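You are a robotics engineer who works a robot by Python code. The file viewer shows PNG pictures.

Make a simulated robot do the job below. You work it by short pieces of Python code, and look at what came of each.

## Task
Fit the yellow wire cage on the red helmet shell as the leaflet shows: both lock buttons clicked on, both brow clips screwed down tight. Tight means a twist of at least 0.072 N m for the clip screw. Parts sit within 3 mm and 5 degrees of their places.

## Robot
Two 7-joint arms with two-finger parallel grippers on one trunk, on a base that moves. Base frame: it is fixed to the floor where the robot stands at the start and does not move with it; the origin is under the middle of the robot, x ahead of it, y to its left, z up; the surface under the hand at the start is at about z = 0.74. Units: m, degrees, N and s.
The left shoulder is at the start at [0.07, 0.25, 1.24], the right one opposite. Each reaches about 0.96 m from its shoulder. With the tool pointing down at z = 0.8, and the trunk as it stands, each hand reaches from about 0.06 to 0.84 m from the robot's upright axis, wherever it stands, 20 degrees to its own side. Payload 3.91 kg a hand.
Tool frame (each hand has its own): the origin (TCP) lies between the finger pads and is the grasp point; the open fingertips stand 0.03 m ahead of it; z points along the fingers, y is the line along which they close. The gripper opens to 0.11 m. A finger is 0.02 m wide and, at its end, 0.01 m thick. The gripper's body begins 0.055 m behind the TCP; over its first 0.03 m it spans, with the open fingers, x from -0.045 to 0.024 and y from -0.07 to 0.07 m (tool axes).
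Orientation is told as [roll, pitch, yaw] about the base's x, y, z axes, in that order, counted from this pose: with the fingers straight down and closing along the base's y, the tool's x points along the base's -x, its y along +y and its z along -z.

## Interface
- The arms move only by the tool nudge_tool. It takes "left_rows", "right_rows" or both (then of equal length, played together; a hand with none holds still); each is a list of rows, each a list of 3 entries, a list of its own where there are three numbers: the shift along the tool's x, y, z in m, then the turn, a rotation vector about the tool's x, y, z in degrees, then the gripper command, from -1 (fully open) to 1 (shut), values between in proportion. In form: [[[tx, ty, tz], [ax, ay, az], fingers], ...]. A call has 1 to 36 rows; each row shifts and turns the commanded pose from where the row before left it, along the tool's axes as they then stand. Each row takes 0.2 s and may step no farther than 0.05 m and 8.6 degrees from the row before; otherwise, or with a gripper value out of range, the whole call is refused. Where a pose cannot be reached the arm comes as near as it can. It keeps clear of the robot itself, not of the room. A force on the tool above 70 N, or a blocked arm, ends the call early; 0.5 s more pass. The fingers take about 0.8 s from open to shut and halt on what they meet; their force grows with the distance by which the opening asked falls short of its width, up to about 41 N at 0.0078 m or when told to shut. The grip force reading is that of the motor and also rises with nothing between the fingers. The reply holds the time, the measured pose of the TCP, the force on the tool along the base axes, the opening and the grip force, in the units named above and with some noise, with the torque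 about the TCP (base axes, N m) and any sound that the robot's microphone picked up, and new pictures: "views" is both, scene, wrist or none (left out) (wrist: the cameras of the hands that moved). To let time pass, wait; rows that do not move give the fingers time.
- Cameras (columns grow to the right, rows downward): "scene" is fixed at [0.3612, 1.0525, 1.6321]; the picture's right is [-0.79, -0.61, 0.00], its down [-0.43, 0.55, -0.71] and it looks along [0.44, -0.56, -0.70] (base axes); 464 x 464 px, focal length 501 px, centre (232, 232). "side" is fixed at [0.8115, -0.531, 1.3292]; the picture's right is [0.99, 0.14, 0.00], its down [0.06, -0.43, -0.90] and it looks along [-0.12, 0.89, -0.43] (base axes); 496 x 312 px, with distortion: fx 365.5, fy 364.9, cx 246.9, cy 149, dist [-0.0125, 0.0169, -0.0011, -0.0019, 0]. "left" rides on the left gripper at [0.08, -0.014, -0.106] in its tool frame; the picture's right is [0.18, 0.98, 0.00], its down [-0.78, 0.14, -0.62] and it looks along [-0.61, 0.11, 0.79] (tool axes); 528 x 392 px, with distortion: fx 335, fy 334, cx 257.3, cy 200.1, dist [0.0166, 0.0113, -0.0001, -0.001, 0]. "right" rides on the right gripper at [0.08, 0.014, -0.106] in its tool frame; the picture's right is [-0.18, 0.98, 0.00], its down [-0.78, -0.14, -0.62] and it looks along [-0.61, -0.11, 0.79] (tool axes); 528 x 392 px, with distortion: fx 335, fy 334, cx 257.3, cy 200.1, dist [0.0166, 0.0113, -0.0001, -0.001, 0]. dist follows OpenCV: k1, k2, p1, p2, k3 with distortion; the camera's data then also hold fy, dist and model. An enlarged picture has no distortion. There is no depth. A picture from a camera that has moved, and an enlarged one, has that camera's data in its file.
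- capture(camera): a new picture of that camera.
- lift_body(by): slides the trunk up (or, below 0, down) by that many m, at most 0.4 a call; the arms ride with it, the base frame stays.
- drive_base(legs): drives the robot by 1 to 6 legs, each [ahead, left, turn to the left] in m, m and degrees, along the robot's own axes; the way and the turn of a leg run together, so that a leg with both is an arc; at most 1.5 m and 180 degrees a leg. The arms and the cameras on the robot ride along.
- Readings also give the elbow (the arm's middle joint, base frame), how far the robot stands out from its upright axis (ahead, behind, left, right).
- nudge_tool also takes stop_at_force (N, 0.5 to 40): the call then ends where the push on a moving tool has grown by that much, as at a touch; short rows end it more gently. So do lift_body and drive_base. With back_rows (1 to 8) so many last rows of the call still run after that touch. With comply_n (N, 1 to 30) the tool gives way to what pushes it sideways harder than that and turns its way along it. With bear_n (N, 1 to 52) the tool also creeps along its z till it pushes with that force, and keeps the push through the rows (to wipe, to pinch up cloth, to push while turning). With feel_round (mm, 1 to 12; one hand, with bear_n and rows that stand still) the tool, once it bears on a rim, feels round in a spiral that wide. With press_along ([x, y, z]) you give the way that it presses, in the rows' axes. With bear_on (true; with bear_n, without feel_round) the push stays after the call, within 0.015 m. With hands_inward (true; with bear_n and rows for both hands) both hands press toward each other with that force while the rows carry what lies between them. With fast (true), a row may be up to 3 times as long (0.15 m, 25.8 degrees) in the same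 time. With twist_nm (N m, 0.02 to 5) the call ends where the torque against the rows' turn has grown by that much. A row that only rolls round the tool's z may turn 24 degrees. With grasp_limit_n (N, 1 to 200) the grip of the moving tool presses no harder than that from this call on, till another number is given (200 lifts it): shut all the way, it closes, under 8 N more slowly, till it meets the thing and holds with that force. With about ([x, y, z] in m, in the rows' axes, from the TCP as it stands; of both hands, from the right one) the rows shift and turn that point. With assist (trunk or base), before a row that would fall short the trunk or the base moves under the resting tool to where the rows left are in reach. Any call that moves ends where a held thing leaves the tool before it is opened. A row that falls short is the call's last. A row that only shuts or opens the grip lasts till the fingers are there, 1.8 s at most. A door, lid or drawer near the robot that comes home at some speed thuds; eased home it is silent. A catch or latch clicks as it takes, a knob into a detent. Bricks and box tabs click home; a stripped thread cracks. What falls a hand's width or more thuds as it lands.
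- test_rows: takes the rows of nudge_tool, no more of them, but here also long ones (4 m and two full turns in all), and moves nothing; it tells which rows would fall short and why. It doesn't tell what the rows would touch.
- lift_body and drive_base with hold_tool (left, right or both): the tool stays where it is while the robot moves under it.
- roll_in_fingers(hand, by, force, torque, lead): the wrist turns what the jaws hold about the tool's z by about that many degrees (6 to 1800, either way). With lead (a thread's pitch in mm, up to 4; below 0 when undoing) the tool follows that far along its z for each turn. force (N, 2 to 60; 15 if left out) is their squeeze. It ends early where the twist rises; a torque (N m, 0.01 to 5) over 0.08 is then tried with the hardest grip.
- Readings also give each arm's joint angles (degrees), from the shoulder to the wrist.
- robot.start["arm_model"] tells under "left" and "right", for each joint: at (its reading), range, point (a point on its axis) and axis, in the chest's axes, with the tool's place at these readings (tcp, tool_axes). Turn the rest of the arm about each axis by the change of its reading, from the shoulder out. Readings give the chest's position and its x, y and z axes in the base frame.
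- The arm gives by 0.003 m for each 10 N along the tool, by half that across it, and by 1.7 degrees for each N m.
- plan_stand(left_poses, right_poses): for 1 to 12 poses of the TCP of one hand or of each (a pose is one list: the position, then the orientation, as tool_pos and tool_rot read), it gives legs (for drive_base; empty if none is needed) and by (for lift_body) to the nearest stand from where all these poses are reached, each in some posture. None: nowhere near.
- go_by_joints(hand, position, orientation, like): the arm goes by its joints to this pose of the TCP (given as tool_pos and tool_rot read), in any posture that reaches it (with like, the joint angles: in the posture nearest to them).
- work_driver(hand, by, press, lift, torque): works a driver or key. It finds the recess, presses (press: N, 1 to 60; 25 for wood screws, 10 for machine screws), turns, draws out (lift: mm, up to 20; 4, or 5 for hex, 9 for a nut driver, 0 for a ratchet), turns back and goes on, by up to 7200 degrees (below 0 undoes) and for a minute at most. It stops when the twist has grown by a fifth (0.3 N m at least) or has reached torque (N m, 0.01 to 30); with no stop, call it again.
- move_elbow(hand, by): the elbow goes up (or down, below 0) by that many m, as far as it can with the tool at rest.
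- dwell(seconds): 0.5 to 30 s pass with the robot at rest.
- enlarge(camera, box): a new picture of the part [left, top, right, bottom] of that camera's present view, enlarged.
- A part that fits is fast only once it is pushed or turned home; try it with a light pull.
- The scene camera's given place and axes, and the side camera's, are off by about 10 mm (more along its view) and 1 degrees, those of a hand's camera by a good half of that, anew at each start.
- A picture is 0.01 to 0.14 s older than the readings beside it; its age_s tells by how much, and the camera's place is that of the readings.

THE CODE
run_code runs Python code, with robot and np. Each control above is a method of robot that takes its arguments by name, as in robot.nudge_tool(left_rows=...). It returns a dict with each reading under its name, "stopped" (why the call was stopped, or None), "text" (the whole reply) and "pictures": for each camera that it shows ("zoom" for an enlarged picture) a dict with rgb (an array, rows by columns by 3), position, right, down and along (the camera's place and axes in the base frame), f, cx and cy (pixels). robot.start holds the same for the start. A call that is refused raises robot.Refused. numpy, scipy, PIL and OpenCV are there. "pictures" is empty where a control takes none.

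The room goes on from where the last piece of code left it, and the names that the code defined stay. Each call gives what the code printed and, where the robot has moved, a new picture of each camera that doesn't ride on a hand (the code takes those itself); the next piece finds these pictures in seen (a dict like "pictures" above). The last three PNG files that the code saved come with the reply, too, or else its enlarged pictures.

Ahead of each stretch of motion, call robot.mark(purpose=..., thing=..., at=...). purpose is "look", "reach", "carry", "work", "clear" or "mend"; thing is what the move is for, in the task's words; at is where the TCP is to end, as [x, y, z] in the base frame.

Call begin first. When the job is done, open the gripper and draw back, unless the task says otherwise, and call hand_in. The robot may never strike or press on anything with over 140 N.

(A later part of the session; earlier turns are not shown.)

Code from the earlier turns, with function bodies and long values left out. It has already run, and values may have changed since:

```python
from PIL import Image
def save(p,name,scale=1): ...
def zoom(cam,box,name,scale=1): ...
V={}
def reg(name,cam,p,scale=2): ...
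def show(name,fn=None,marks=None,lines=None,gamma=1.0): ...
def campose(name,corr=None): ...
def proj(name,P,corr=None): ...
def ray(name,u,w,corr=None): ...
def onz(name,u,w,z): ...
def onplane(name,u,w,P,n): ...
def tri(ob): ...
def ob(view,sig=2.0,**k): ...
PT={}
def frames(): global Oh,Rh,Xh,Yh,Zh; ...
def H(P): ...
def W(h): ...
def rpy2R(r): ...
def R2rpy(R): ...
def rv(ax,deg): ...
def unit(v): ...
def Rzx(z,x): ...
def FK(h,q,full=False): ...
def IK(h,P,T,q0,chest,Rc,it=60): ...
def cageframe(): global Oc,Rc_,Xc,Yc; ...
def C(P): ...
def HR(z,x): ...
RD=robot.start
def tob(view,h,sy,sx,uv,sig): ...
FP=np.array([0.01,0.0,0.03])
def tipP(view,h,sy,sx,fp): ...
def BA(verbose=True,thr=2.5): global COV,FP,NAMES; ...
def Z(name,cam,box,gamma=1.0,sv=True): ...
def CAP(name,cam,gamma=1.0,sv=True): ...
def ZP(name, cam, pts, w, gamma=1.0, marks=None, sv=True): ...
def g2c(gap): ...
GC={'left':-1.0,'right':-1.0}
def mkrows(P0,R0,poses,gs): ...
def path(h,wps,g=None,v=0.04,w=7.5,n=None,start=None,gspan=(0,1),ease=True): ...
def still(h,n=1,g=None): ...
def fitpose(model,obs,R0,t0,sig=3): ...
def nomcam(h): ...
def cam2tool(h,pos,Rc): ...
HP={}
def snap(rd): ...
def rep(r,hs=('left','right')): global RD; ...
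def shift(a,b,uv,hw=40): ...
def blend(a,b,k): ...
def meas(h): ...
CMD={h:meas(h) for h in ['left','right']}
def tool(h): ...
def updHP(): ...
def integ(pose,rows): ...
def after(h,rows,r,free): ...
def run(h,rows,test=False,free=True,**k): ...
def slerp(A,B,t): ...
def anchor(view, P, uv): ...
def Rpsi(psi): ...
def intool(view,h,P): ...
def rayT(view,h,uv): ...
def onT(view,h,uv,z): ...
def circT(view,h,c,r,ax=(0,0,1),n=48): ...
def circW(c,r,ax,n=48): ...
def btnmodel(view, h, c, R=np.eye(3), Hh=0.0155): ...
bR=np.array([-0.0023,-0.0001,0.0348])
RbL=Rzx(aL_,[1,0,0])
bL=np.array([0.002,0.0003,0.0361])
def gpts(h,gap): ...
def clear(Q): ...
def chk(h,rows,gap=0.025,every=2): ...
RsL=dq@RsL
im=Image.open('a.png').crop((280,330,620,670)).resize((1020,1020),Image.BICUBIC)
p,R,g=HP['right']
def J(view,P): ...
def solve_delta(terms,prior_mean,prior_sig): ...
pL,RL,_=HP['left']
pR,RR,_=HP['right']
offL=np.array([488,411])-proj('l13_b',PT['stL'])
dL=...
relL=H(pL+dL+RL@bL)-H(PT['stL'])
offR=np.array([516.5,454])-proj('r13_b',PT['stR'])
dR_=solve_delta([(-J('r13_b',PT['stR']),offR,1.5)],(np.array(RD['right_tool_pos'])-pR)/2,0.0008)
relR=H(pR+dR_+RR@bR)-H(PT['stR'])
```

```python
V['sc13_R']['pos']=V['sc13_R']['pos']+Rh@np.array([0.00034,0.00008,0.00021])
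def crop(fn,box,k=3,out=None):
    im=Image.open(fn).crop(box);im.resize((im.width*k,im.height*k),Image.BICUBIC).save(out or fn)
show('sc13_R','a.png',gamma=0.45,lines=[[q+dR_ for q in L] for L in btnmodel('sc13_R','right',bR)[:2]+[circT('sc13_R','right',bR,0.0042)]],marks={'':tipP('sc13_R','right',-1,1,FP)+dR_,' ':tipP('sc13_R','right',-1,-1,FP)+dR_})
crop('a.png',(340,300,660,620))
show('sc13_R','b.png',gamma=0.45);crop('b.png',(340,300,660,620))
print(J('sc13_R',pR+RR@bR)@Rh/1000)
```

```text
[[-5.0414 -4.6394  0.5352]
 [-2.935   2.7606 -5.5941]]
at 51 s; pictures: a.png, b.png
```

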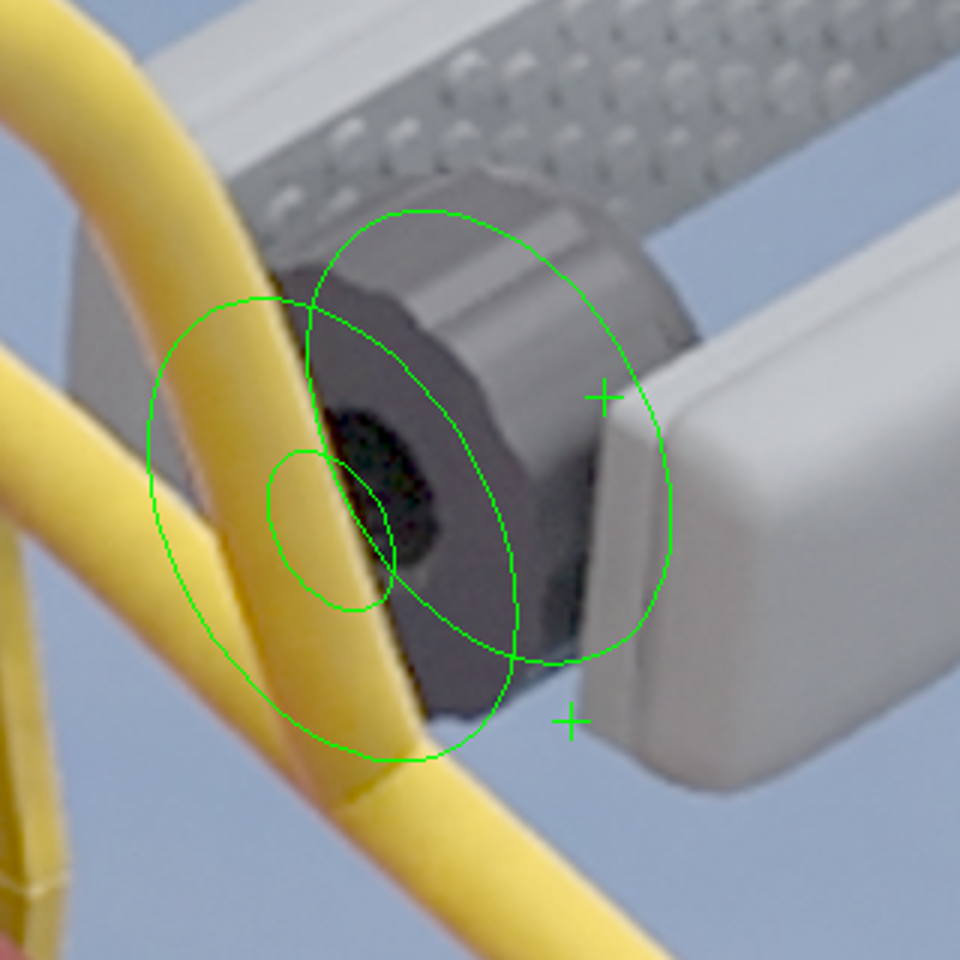

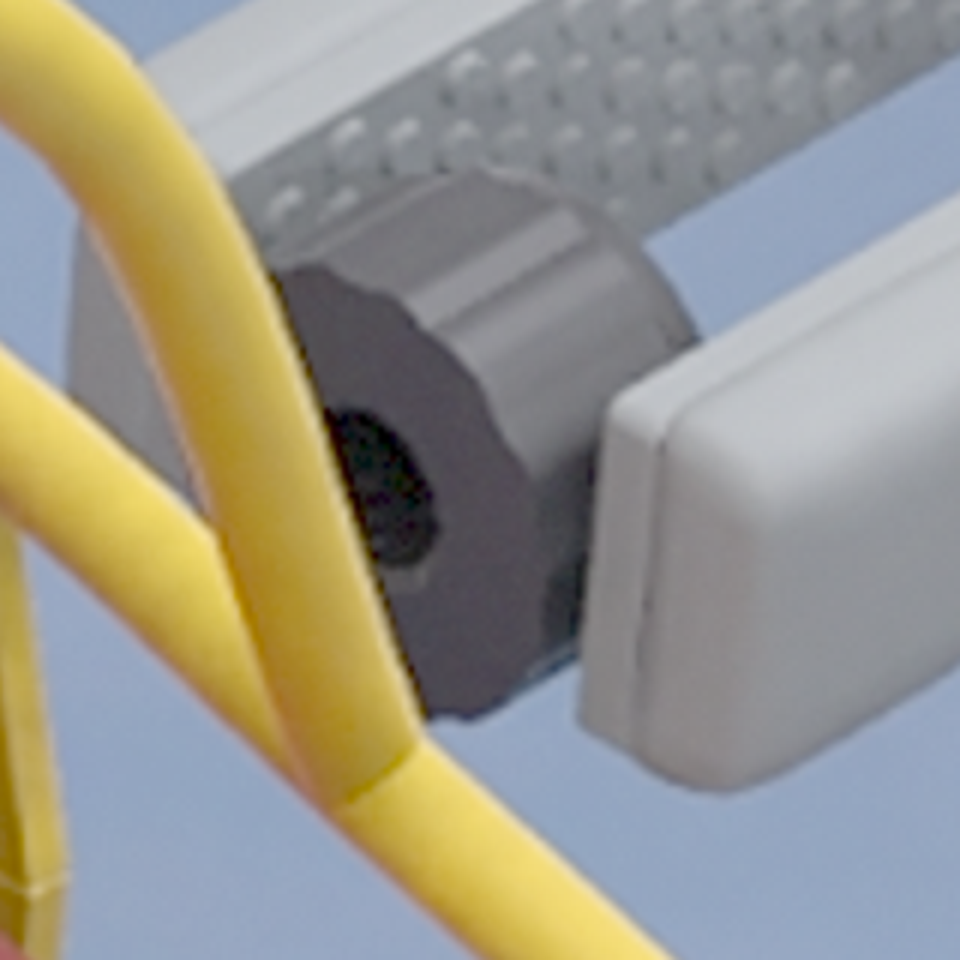

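```python
bR=np.array([-0.001,0.0001,0.0327]);relR=np.array([0.0006,-0.0283,0.0])
ZP('sc13b','scene',[PT['stL']+Yh*0.018],40,gamma=0.5,sv=False)
o,d=rayT('l13_b','left',proj('l13_b',pL+RL@bL));print('sight in tool',d,'H',Rh.T@RL@d)
print(J('sc13b',pL+RL@bL)@Rh/1000,'along sight',J('sc13b',pL+RL@bL)@RL@d/1000)
show('sc13b','a.png',gamma=0.5,lines=[[q+dL for q in L] for L in btnmodel('sc13b','left',bL,RbL)]+[circW(PT['stL'],0.003,Yh),circW(PT['stL']-Yh*0.001,0.0039,Yh)],marks={'':tipP('sc13b','left',-1,1,FP)+dL,' ':tipP('sc13b','left',1,1,FP)+dL})
show('sc13b','b.png',gamma=0.5)
```

```text
sight in tool [-0.5237  0.0804  0.8481] H [ 0.6217 -0.6428 -0.4476]
[[-7.3761 -8.9177 -0.6533]
 [-5.7109  5.3169 -8.5625]] along sight [ 1.4386 -3.1355]
at 51 s; pictures: a.png, b.png
```

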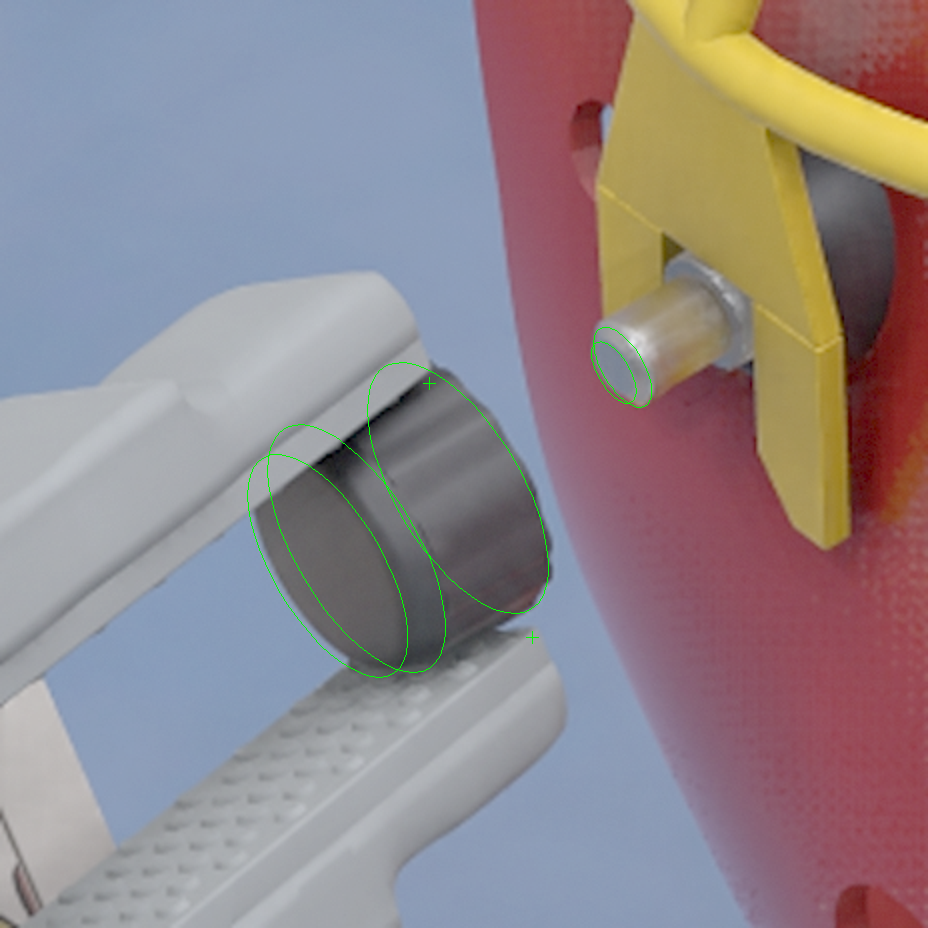

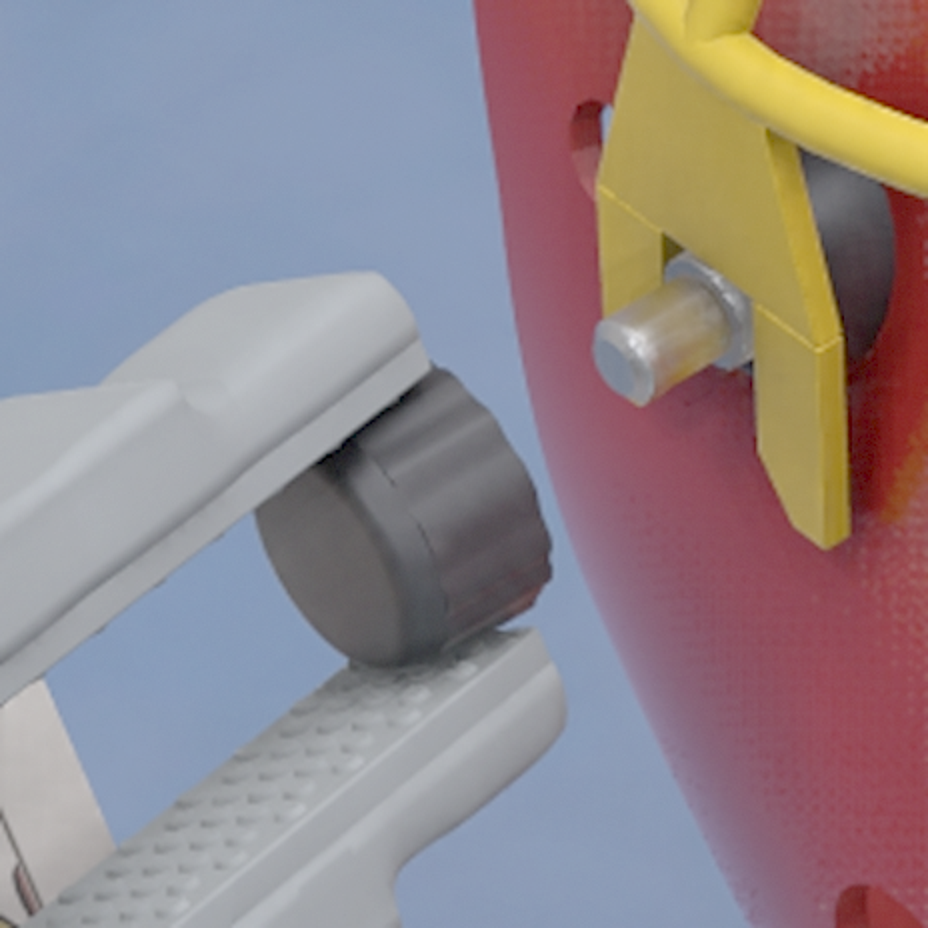

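```python
relL=np.array([-0.00125,0.0187,-0.001])
def lin(h,d,n,g=None):
    R=CMD[h][1];return [[[float(x) for x in R.T@np.array(d)/n],[0,0,0],GC[h] if g is None else g] for _ in range(n)]
def run2(L,R,free=True,**k):
    r=robot.nudge_tool(left_rows=L,right_rows=R,**k);GC['left']=L[-1][2];GC['right']=R[-1][2];rep(r)
    after('left',L,r,free);after('right',R,r,free);return r
for h in['left','right']: CMD[h]=meas(h)
tL=np.array([0,0.003,0]);tR=np.array([0,-0.003,0])
L=lin('left',Rh@(tL-relL),4);Rr=lin('right',Rh@(tR-relR),4)
# features on the forks, from the pictures taken at the stand-off
def feat(view,uv,yplane): return onplane(view,*uv,W([0,yplane,0]),Yh)
anchor('l13_b',PT['stL'],(488,411));anchor('r13_b',PT['stR'],(516.5,454))
FL={'a':feat('l13_b',(494,272),0.109),'b':feat('l13_b',(546,221),0.109),'c':feat('l13_b',(368,387),0.109),'d':feat('l13_b',(696,367),0.109),'e':feat('l13_b',(751,87),0.0998)}
FR={'a':feat('r13_b',(445,365),-0.109),'b':feat('r13_b',(558,346),-0.109),'c':feat('r13_b',(361,379),-0.109),'d':feat('r13_b',(642,331),-0.109),'e':feat('r13_b',(230,441),-0.1),'f':feat('r13_b',(542,113),-0.109)}
print({k:H(v) for k,v in FL.items()});print({k:H(v) for k,v in FR.items()})
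r=run2(L,Rr)
Z('l14_b','left',[160,60,360,208],gamma=0.7,sv=False);Z('r14_b','right',[170,50,370,198],gamma=0.7,sv=False)
def expect(new,old,d,name):
    V[name]=dict(V[new]);V[name]['pos']=V[old]['pos']+d;V[name]['R']=V[old]['R']
expect('l14_b','l13_b',Rh@(tL-relL),'l14_e');expect('r14_b','r13_b',Rh@(tR-relR),'r14_e')
show('l14_e',gamma=0.7,marks=FL);show('r14_e',gamma=0.7,marks=FR)
ZP('sc14','scene',[PT['stL']+Yh*0.018],40,gamma=0.5,sv=False)
def btnW(c,a,Hh=0.0155): return [circW(c,0.0122,a),circW(c-a*(Hh-0.0042),0.012,a),circW(c-a*(Hh-0.001),0.0108,a)]
show('sc14',gamma=0.5,lines=btnW(PT['stL']+Rh@tL,-Yh))
```

```text
l13_b anchored by mm [ 0.78  0.74 -0.15]
r13_b anchored by mm [0.17 0.19 0.36]
{'a': array([-0.0062,  0.109 ,  0.0046]), 'b': array([-0.0144,  0.109 ,  0.0048]), 'c': array([0.0151, 0.109 , 0.0049]), 'd': array([-0.0102,  0.109 , -0.019 ]), 'e': array([-0.0332,  0.0998, -0.0042])}
{'a': array([-0.0064, -0.109 ,  0.0062]), 'b': array([ 0.0055, -0.109 ,  0.0062]), 'c': array([-0.0155, -0.109 ,  0.0061]), 'd': array([ 0.0144, -0.109 ,  0.0064]), 'e': array([-0.0329, -0.1   , -0.0027]), 'f': array([ 0.0073, -0.109 ,  0.03  ])}
t 52.7 stopped None
left H [-0.008   0.157   0.0053] read [-0.0087  0.1566  0.0057] rot [-80.    28.08  10.39] 
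  F_H [ 0.27 -0.36  0.1 ] F_tool [-0.06 -0.22  0.4 ] M_tool [-0.02  -0.024  0.011] gap 0.0232 grip 41.4 q [30.6, 49.0, -51.5, 74.8, 151.1, -55.0, 10.5]
right H [-0.0006 -0.1575 -0.    ] read [-0.0009 -0.1566  0.0003] rot [  -1.75   89.82 -102.21] 
  F_H [-0.03 -0.41  0.2 ] F_tool [ 0.2  -0.03 -0.41] M_tool [ 0.05  -0.028 -0.015] gap 0.0233 grip 40.9 q [39.0, 26.7, -61.0, 65.4, -30.6, 57.9, -110.0]
  > left joints allow a turn about the tool's z of: [200.0, -170.0]
  > right joints allow a turn about the tool's z of: [320.0, -70.0]
  meas-cmd mm (H) [ 0.49 -0.6   0.41] deg [-0.08  0.03 -0.01]
  now left [-0.0087  0.1572  0.0052]
  meas-cmd mm (H) [ 0.4  -1.38 -1.58] deg [-0.06 -0.03  0.1 ]
  now right [-0.001  -0.1562  0.0011]
at 53 s; pictures: scene, side, l14_e.png, r14_e.png, sc14.png
```

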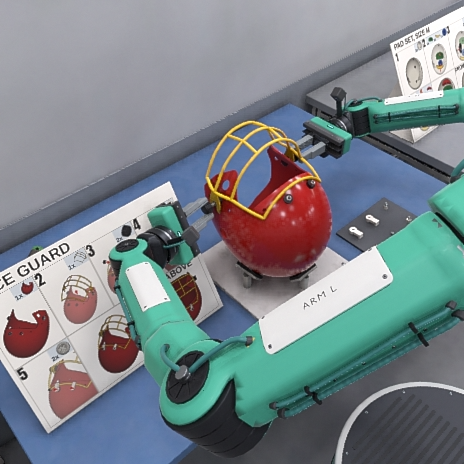

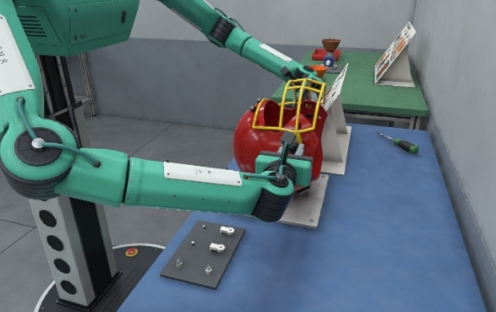

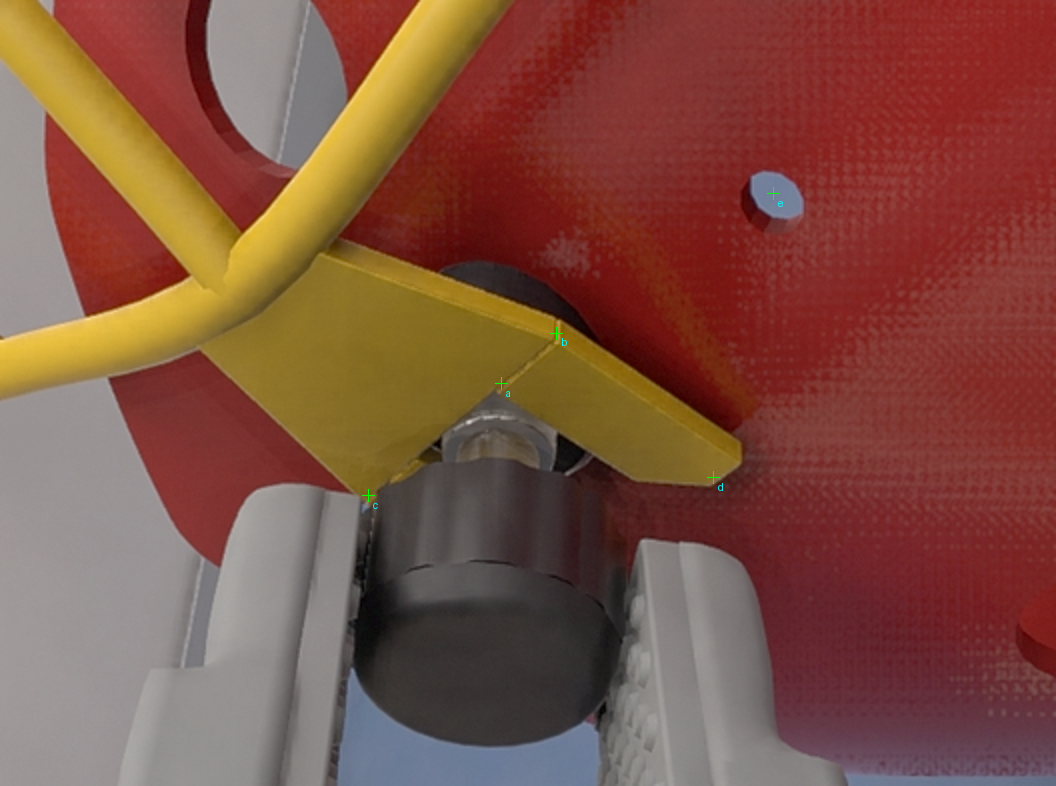

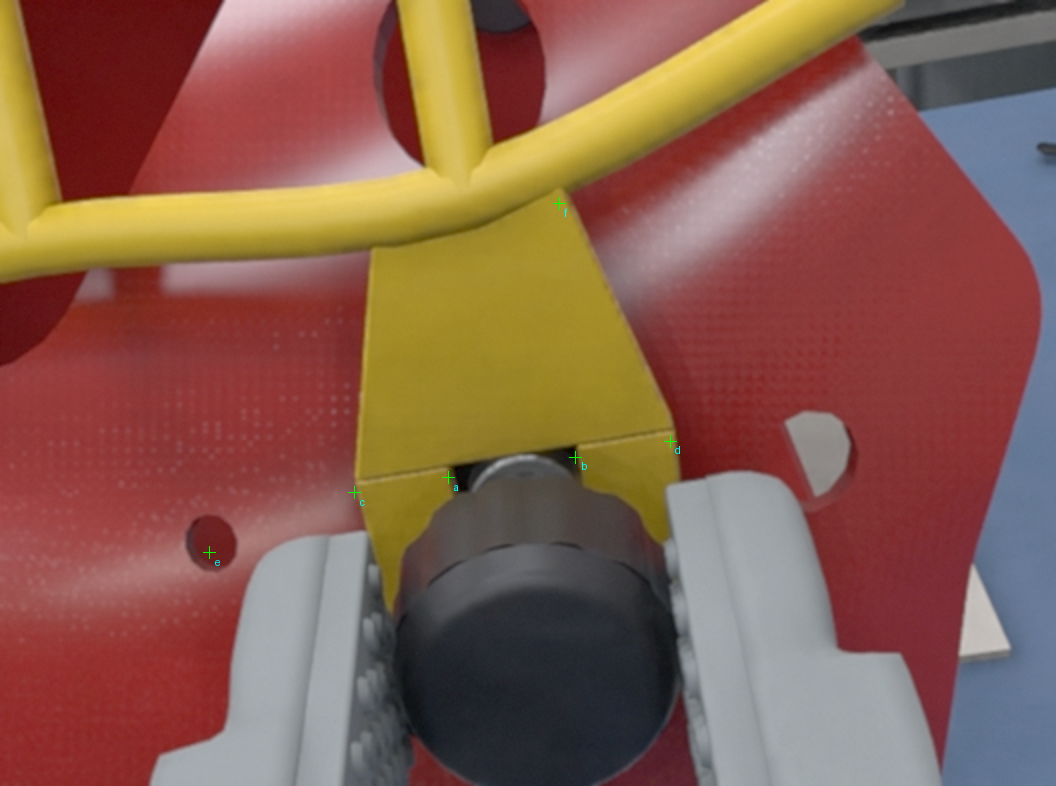

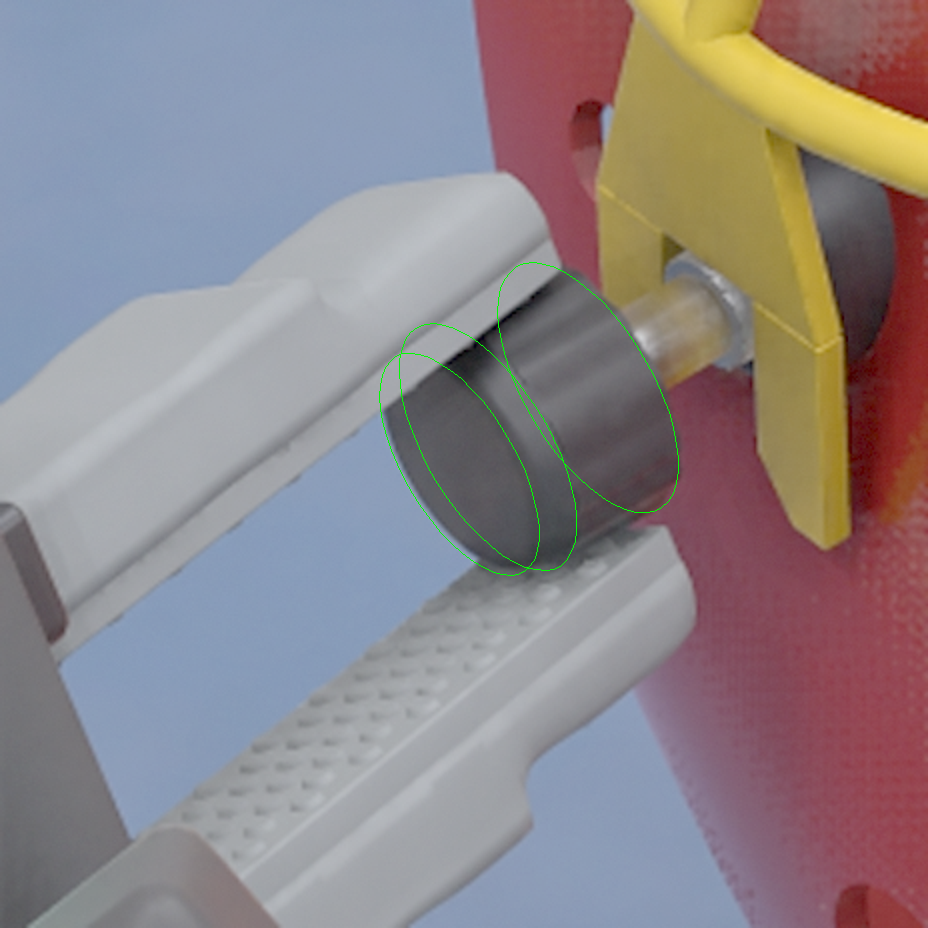

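```python
robot.mark(purpose='work',thing='lock buttons',at=list(PT['stL']-Yh*0.01-RsL@bL))
L=lin('left',Rh@[0.0006,-0.001,-0.00035],1)+lin('left',Rh@[0,-0.008,0],8)
Rr=lin('right',Rh@[0.00015,0.0015,0.0009],1)+lin('right',Rh@[0,0.008,0],8)
r=run2(L,Rr,free=False,stop_at_force=4)
def lookb(k):
    Z('l%s_b'%k,'left',[160,60,360,208],gamma=0.7,sv=False);Z('r%s_b'%k,'right',[170,50,370,198],gamma=0.7,sv=False)
    for h,b in(('left',bL),('right',bR)):
        p,R=CMD[h];print(h,'button face',H(p+R@b)*1000)
    show('l%s_b'%k,gamma=0.7);show('r%s_b'%k,gamma=0.7)
    ZP('sc%s'%k,'scene',[PT['stL']+Yh*0.018],40,gamma=0.5,sv=False);show('sc%s'%k,gamma=0.5,lines=btnW(W([0,0.1096,0]),-Yh)[:1])
lookb(15)
```

```text
t 54.9 stopped None
left H [-0.0073  0.1482  0.0053] read [-0.0084  0.147   0.0063] rot [-79.69  28.03  10.58] 
  F_H [ 1.21  0.62 -1.9 ] F_tool [-2.09  1.05  0.03] M_tool [-0.054 -0.081  0.032] gap 0.0235 grip 41.6 q [25.5, 45.1, -41.1, 75.6, 140.9, -56.8, 16.5]
right H [-0.0008 -0.1481  0.0014] read [-0.0018 -0.1467  0.0017] rot [  -9.49   89.82 -109.96] 
  F_H [ 1.02 -1.14  1.7 ] F_tool [ 1.7   1.02 -1.14] M_tool [-0.01  0.    0.  ] gap 0.0233 grip 40.9 q [39.1, 26.1, -61.2, 65.9, -30.9, 56.9, -109.7]
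  > left joints allow a turn about the tool's z of: [200.0, -170.0]
  > right joints allow a turn about the tool's z of: [320.0, -70.0]
  now left [-0.0079  0.1476  0.0058]
  now right [-0.0013 -0.1474  0.0015]
left button face [  0.0701 112.6529   0.8087]
right button face [  -1.0642 -114.6773    0.4195]
at 55 s; pictures: scene, side, l15_b.png, r15_b.png, sc15.png
```

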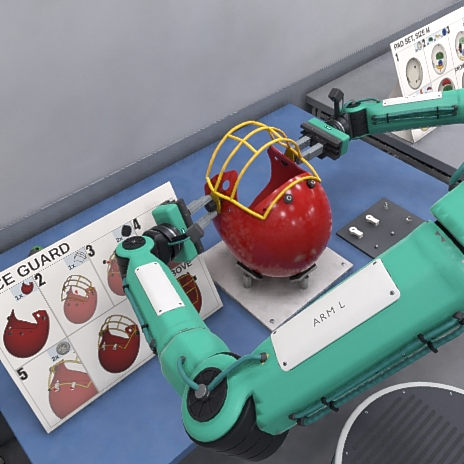

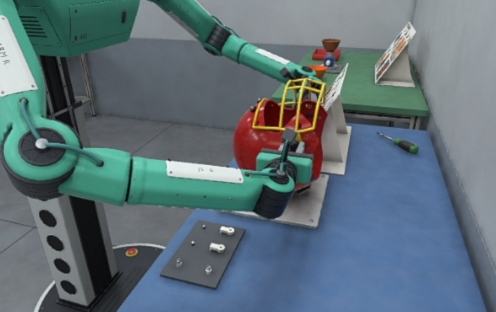

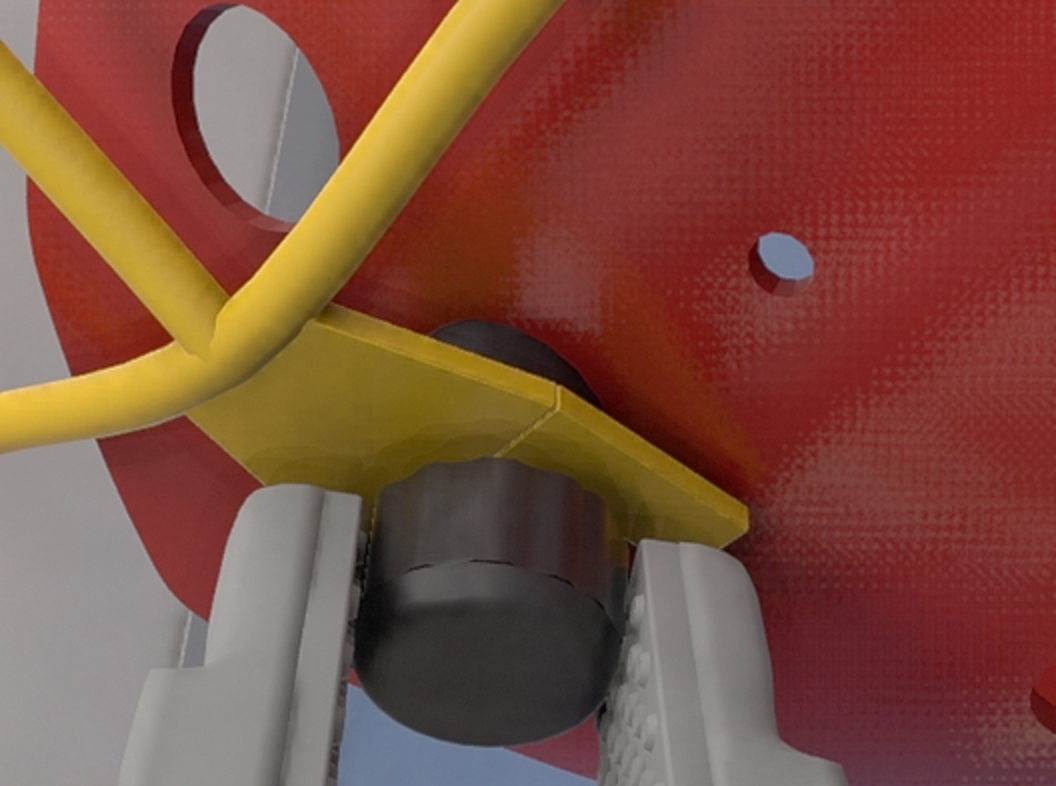

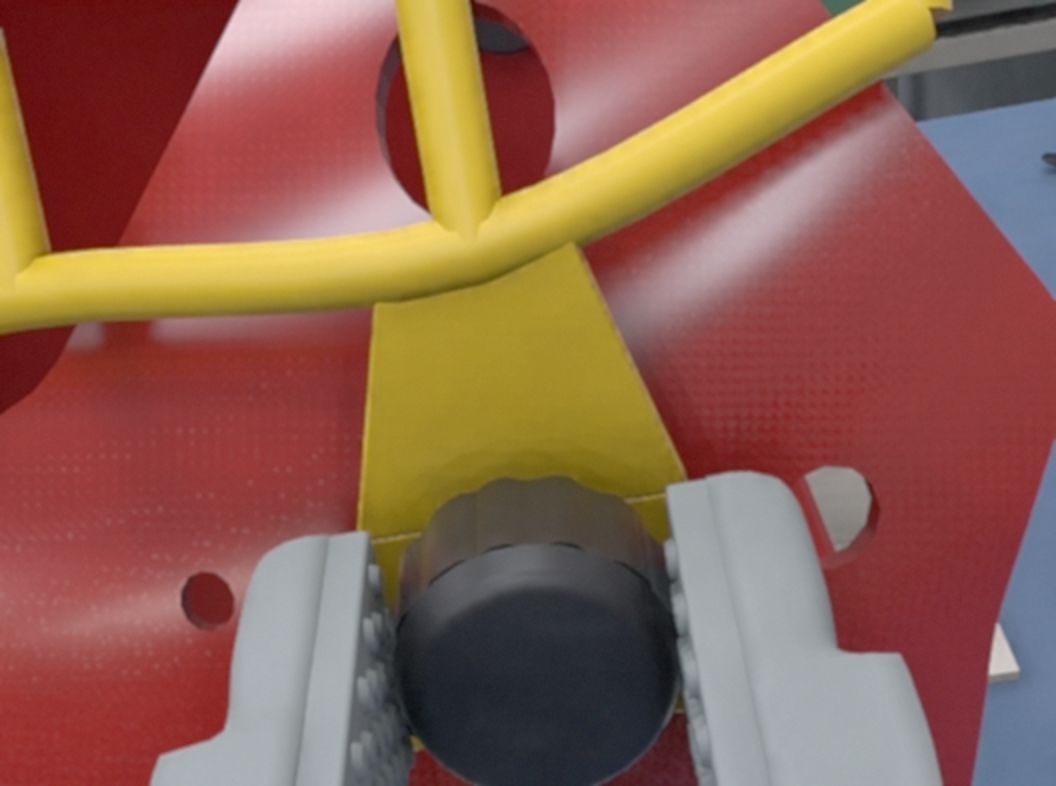

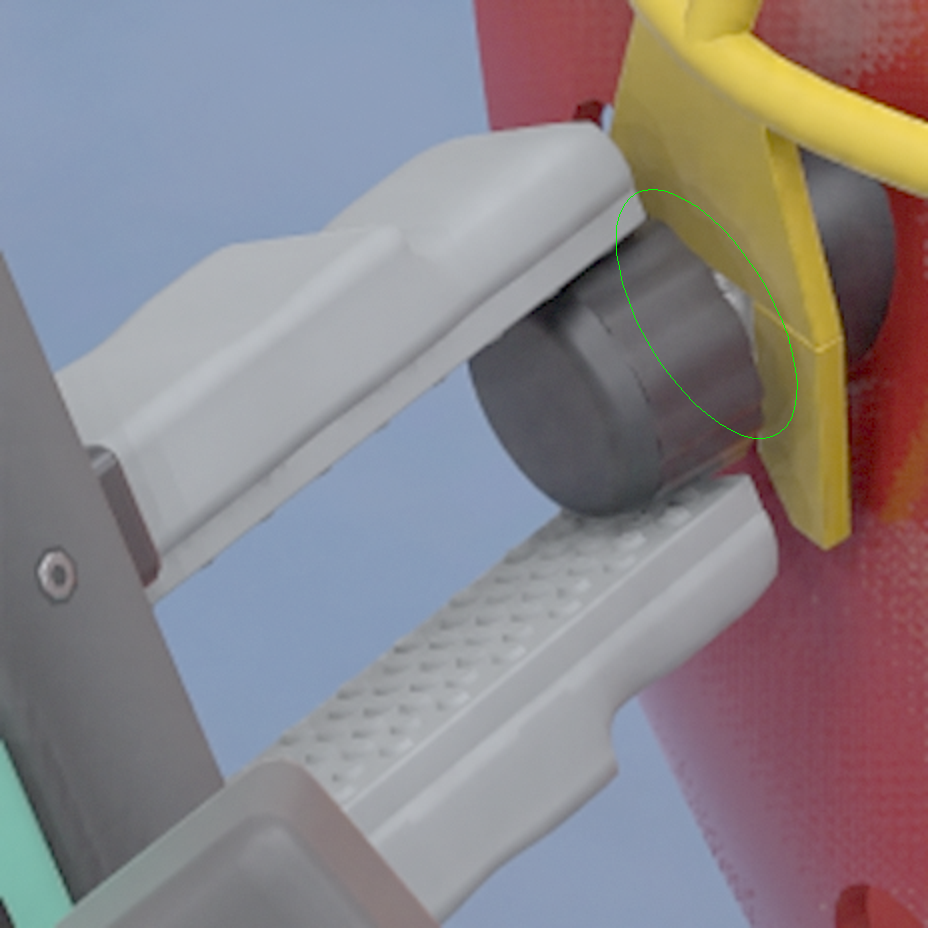

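```python
L=lin('left',Rh@[0.0004,-0.0002,-0.0006],1)+lin('left',Rh@[0,-0.0065,0],7)+still('left',2)
Rr=lin('right',Rh@[0.0003,0.0014,0.0005],1)+lin('right',Rh@[0,0.0065,0],7)+still('right',2)
r=run2(L,Rr,free=False,stop_at_force=25)
lookb(16)
```

```text
t 57.1 stopped None
left H [-0.0073  0.1435  0.0063] read [-0.0078  0.1433  0.0053] rot [-80.11  27.99  10.53] 
  F_H [ 0.62  7.32 -0.6 ] F_tool [-3.08  0.2  -6.7 ] M_tool [ 0.14  -0.054 -0.048] gap 0.0235 grip 40.8 q [25.4, 44.7, -41.0, 75.6, 140.7, -56.4, 16.5]
right H [ 0.001  -0.1423  0.0019] read [-0.0021 -0.1423  0.0015] rot [ 55.92  89.83 -44.23] 
  F_H [-2.82 -6.4   1.4 ] F_tool [ 1.4  -2.81 -6.4 ] M_tool [ 0.17   0.037 -0.034] gap 0.0233 grip 41.5 q [39.4, 25.5, -61.2, 65.3, -31.1, 57.2, -109.6]
  > left_mean force: [1.12, 7.65, 0.52]
  > right_mean force: [-3.07, -6.43, 1.42]
  > left joints allow a turn about the tool's z of: [200.0, -170.0]
  > right joints allow a turn about the tool's z of: [320.0, -70.0]
  > heard: snap, snap
  now left [-0.0076  0.1434  0.0058]
  now right [-0.0005 -0.1423  0.0017]
left button face [  0.5087 108.4785   0.9971]
right button face [  -0.4137 -109.6053    0.6163]
at 57 s; pictures: scene, side, l16_b.png, r16_b.png, sc16.png
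```

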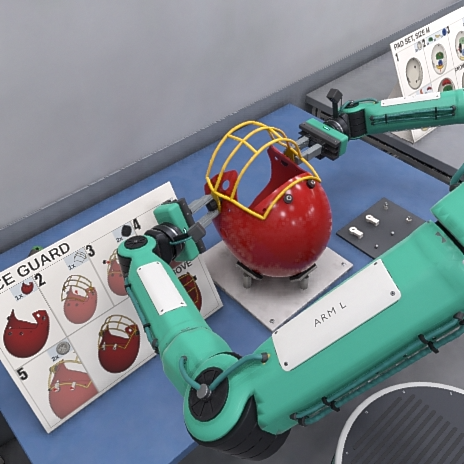

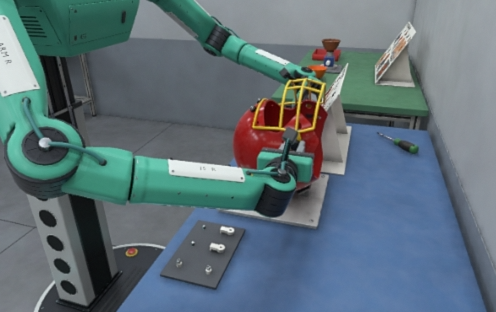

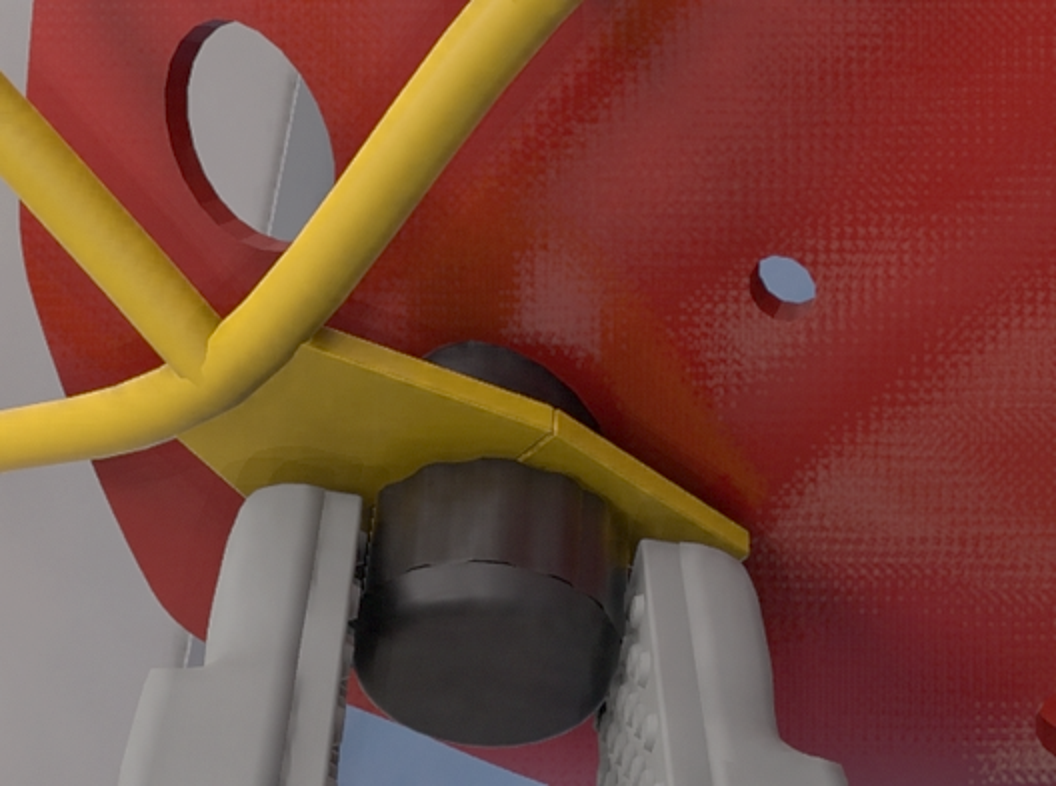

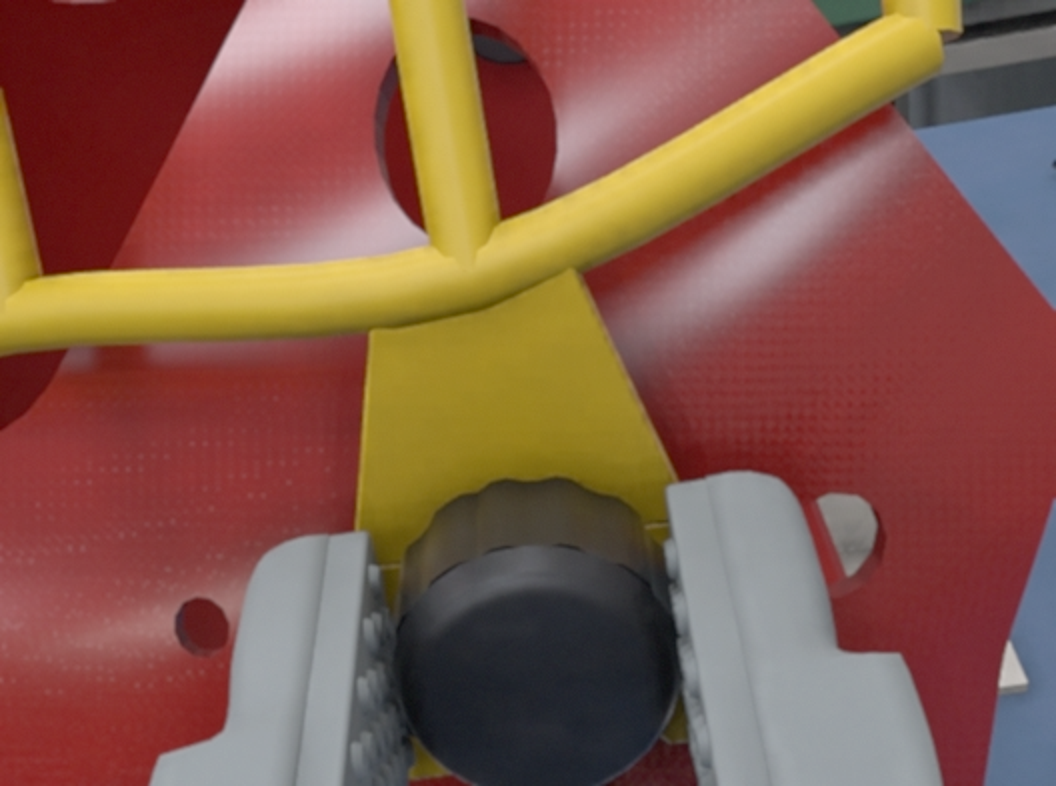

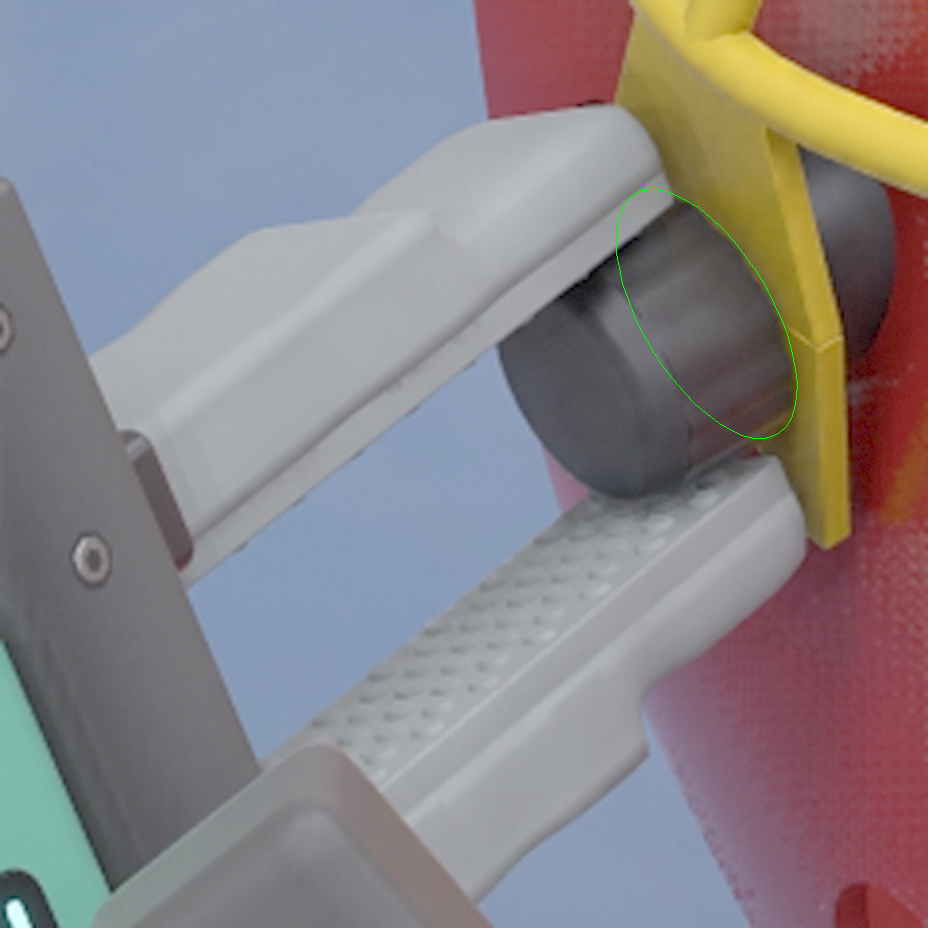

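```python
L=lin('left',Rh@[0.0001,0.0035,0],4)+still('left',2)
Rr=lin('right',Rh@[-0.0005,-0.0032,0.0002],4)+still('right',2)
r=run2(L,Rr,free=False)
ZP('sc17','scene',[PT['stL']+Yh*0.018],40,gamma=0.5,sv=False);show('sc17',gamma=0.5,lines=btnW(W([0,0.1096,0]),-Yh)[:1])
Z('r17_b','right',[170,50,370,198],gamma=0.7)
```

```text
t 58.4 stopped None
left H [-0.0077  0.1448  0.0047] read [-0.0078  0.1433  0.0051] rot [-80.41  27.98  10.42] 
  F_H [-0.52  2.34  2.2 ] F_tool [ 0.74 -1.67 -2.7 ] M_tool [ 0.268 -0.033 -0.036] gap 0.0235 grip 41.2 q [25.2, 44.6, -40.7, 75.5, 141.0, -56.6, 16.3]
right H [ 0.001  -0.1423  0.0019] read [-0.0022 -0.1424  0.0016] rot [ 28.86  89.81 -71.44] 
  F_H [ 1.72 -1.11  0.3 ] F_tool [ 0.29  1.73 -1.11] M_tool [ 0.09   0.045 -0.023] gap 0.0233 grip 41.5 q [39.3, 25.6, -61.2, 65.6, -31.1, 56.9, -109.5]
  > left_mean force: [0.01, 2.13, 2.23]
  > right_mean force: [1.24, -1.96, -0.49]
  > left joints allow a turn about the tool's z of: [200.0, -170.0]
  > right joints allow a turn about the tool's z of: [320.0, -70.0]
  now left [-0.0078  0.144   0.0049]
  now right [-0.0006 -0.1424  0.0018]
at 58 s; pictures: scene, side, sc17.png, r17_b.png
```

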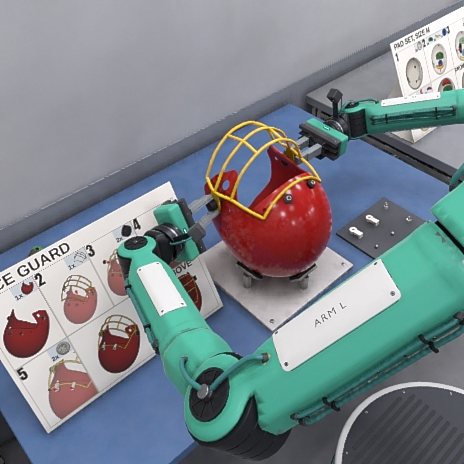

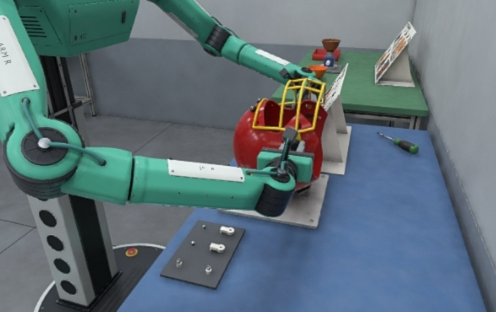

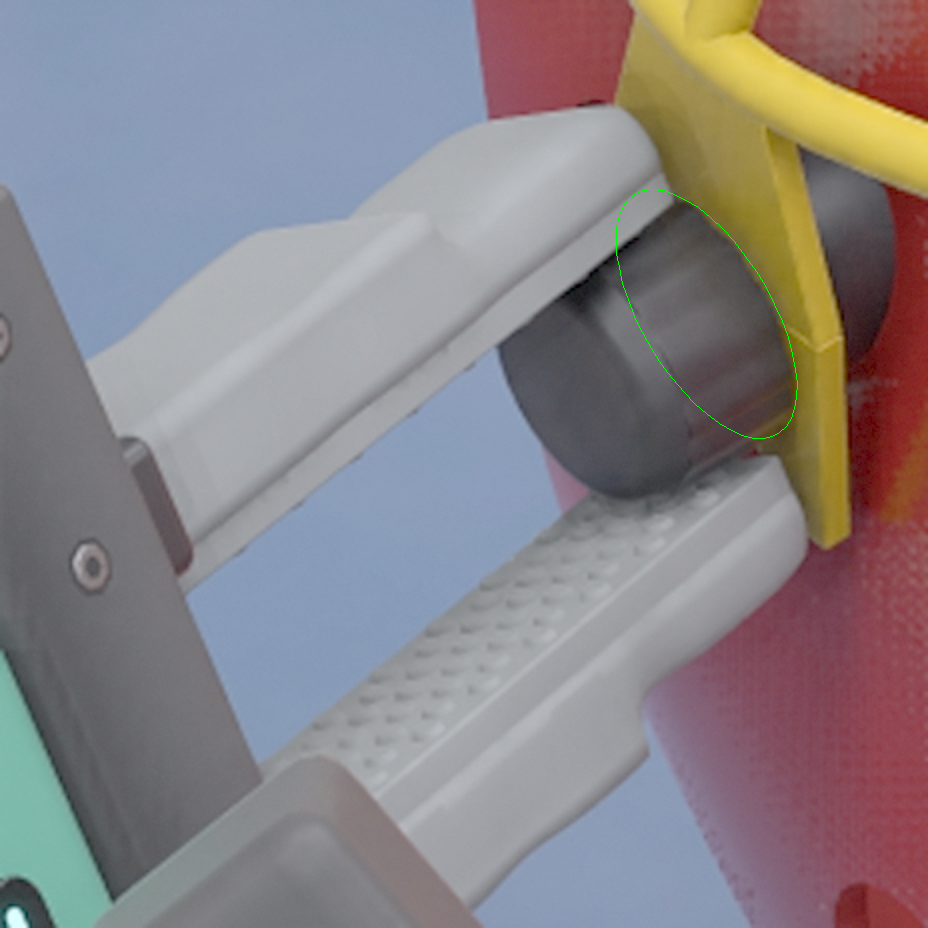

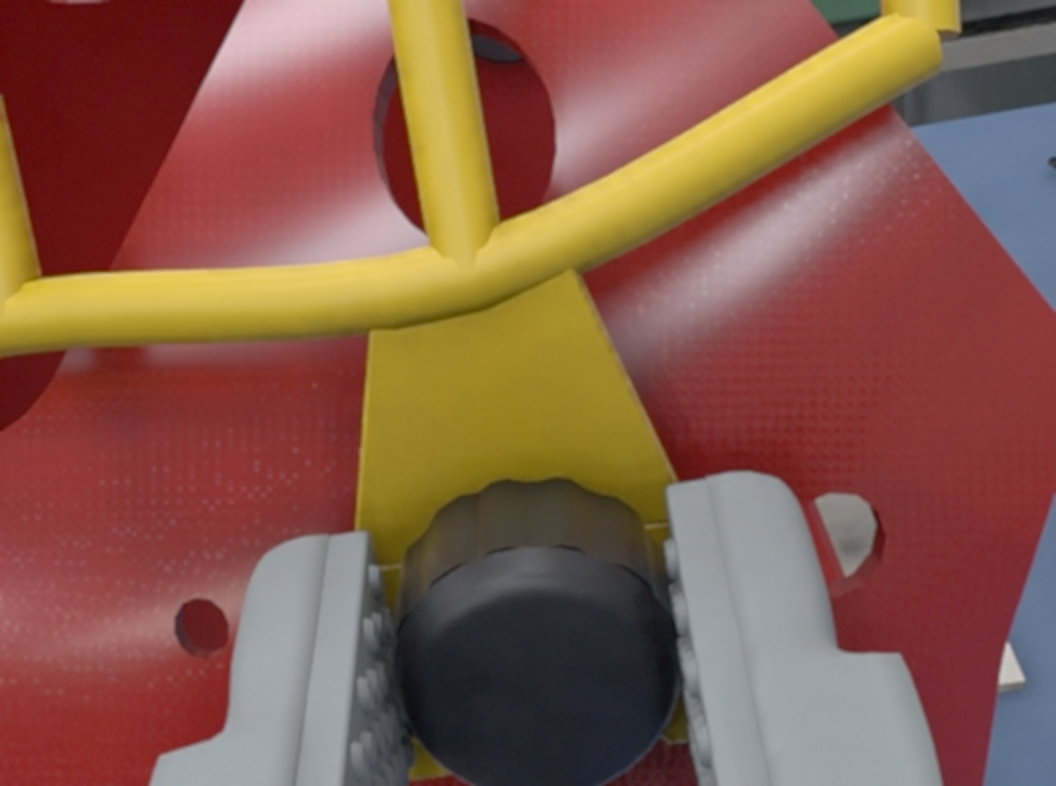

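```python
L=lin('left',Rh@[0,0.0035,0.0003],3)+still('left',2)
Rr=lin('right',Rh@[0,-0.0035,0],3)+still('right',2)
r=run2(L,Rr,free=False)
ZP('sc18','scene',[PT['stL']+Yh*0.018],40,gamma=0.5,sv=False);show('sc18',gamma=0.5,lines=btnW(W([0,0.1096,0]),-Yh)[:1])
Z('r18_b','right',[170,50,370,198],gamma=0.7)
```

```text
t 59.5 stopped None
left H [-0.0071  0.1435  0.0046] read [-0.0076  0.1433  0.0052] rot [-80.2   28.15  10.44] 
  F_H [ 1.71 -4.47 -1.1 ] F_tool [-0.55  0.13  4.88] M_tool [ 0.206 -0.007 -0.044] gap 0.0235 grip 41.1 q [25.3, 44.7, -40.8, 75.6, 140.8, -56.7, 16.5]
right H [-0.0014 -0.1433  0.0029] read [-0.0017 -0.1432  0.0027] rot [ 15.05  89.79 -85.35] 
  F_H [ 1.13  3.35 -0.6 ] F_tool [-0.59  1.11  3.36] M_tool [ 0.03  -0.051  0.001] gap 0.0233 grip 40.8 q [39.2, 25.8, -61.2, 66.1, -31.2, 56.6, -109.5]
  > left_mean force: [0.65, -4.65, -1.55]
  > right_mean force: [2.34, 3.47, -0.31]
  > left joints allow a turn about the tool's z of: [200.0, -170.0]
  > right joints allow a turn about the tool's z of: [320.0, -70.0]
  now left [-0.0074  0.1434  0.0049]
  now right [-0.0016 -0.1432  0.0028]
at 60 s; pictures: scene, side, sc18.png, r18_b.png
```

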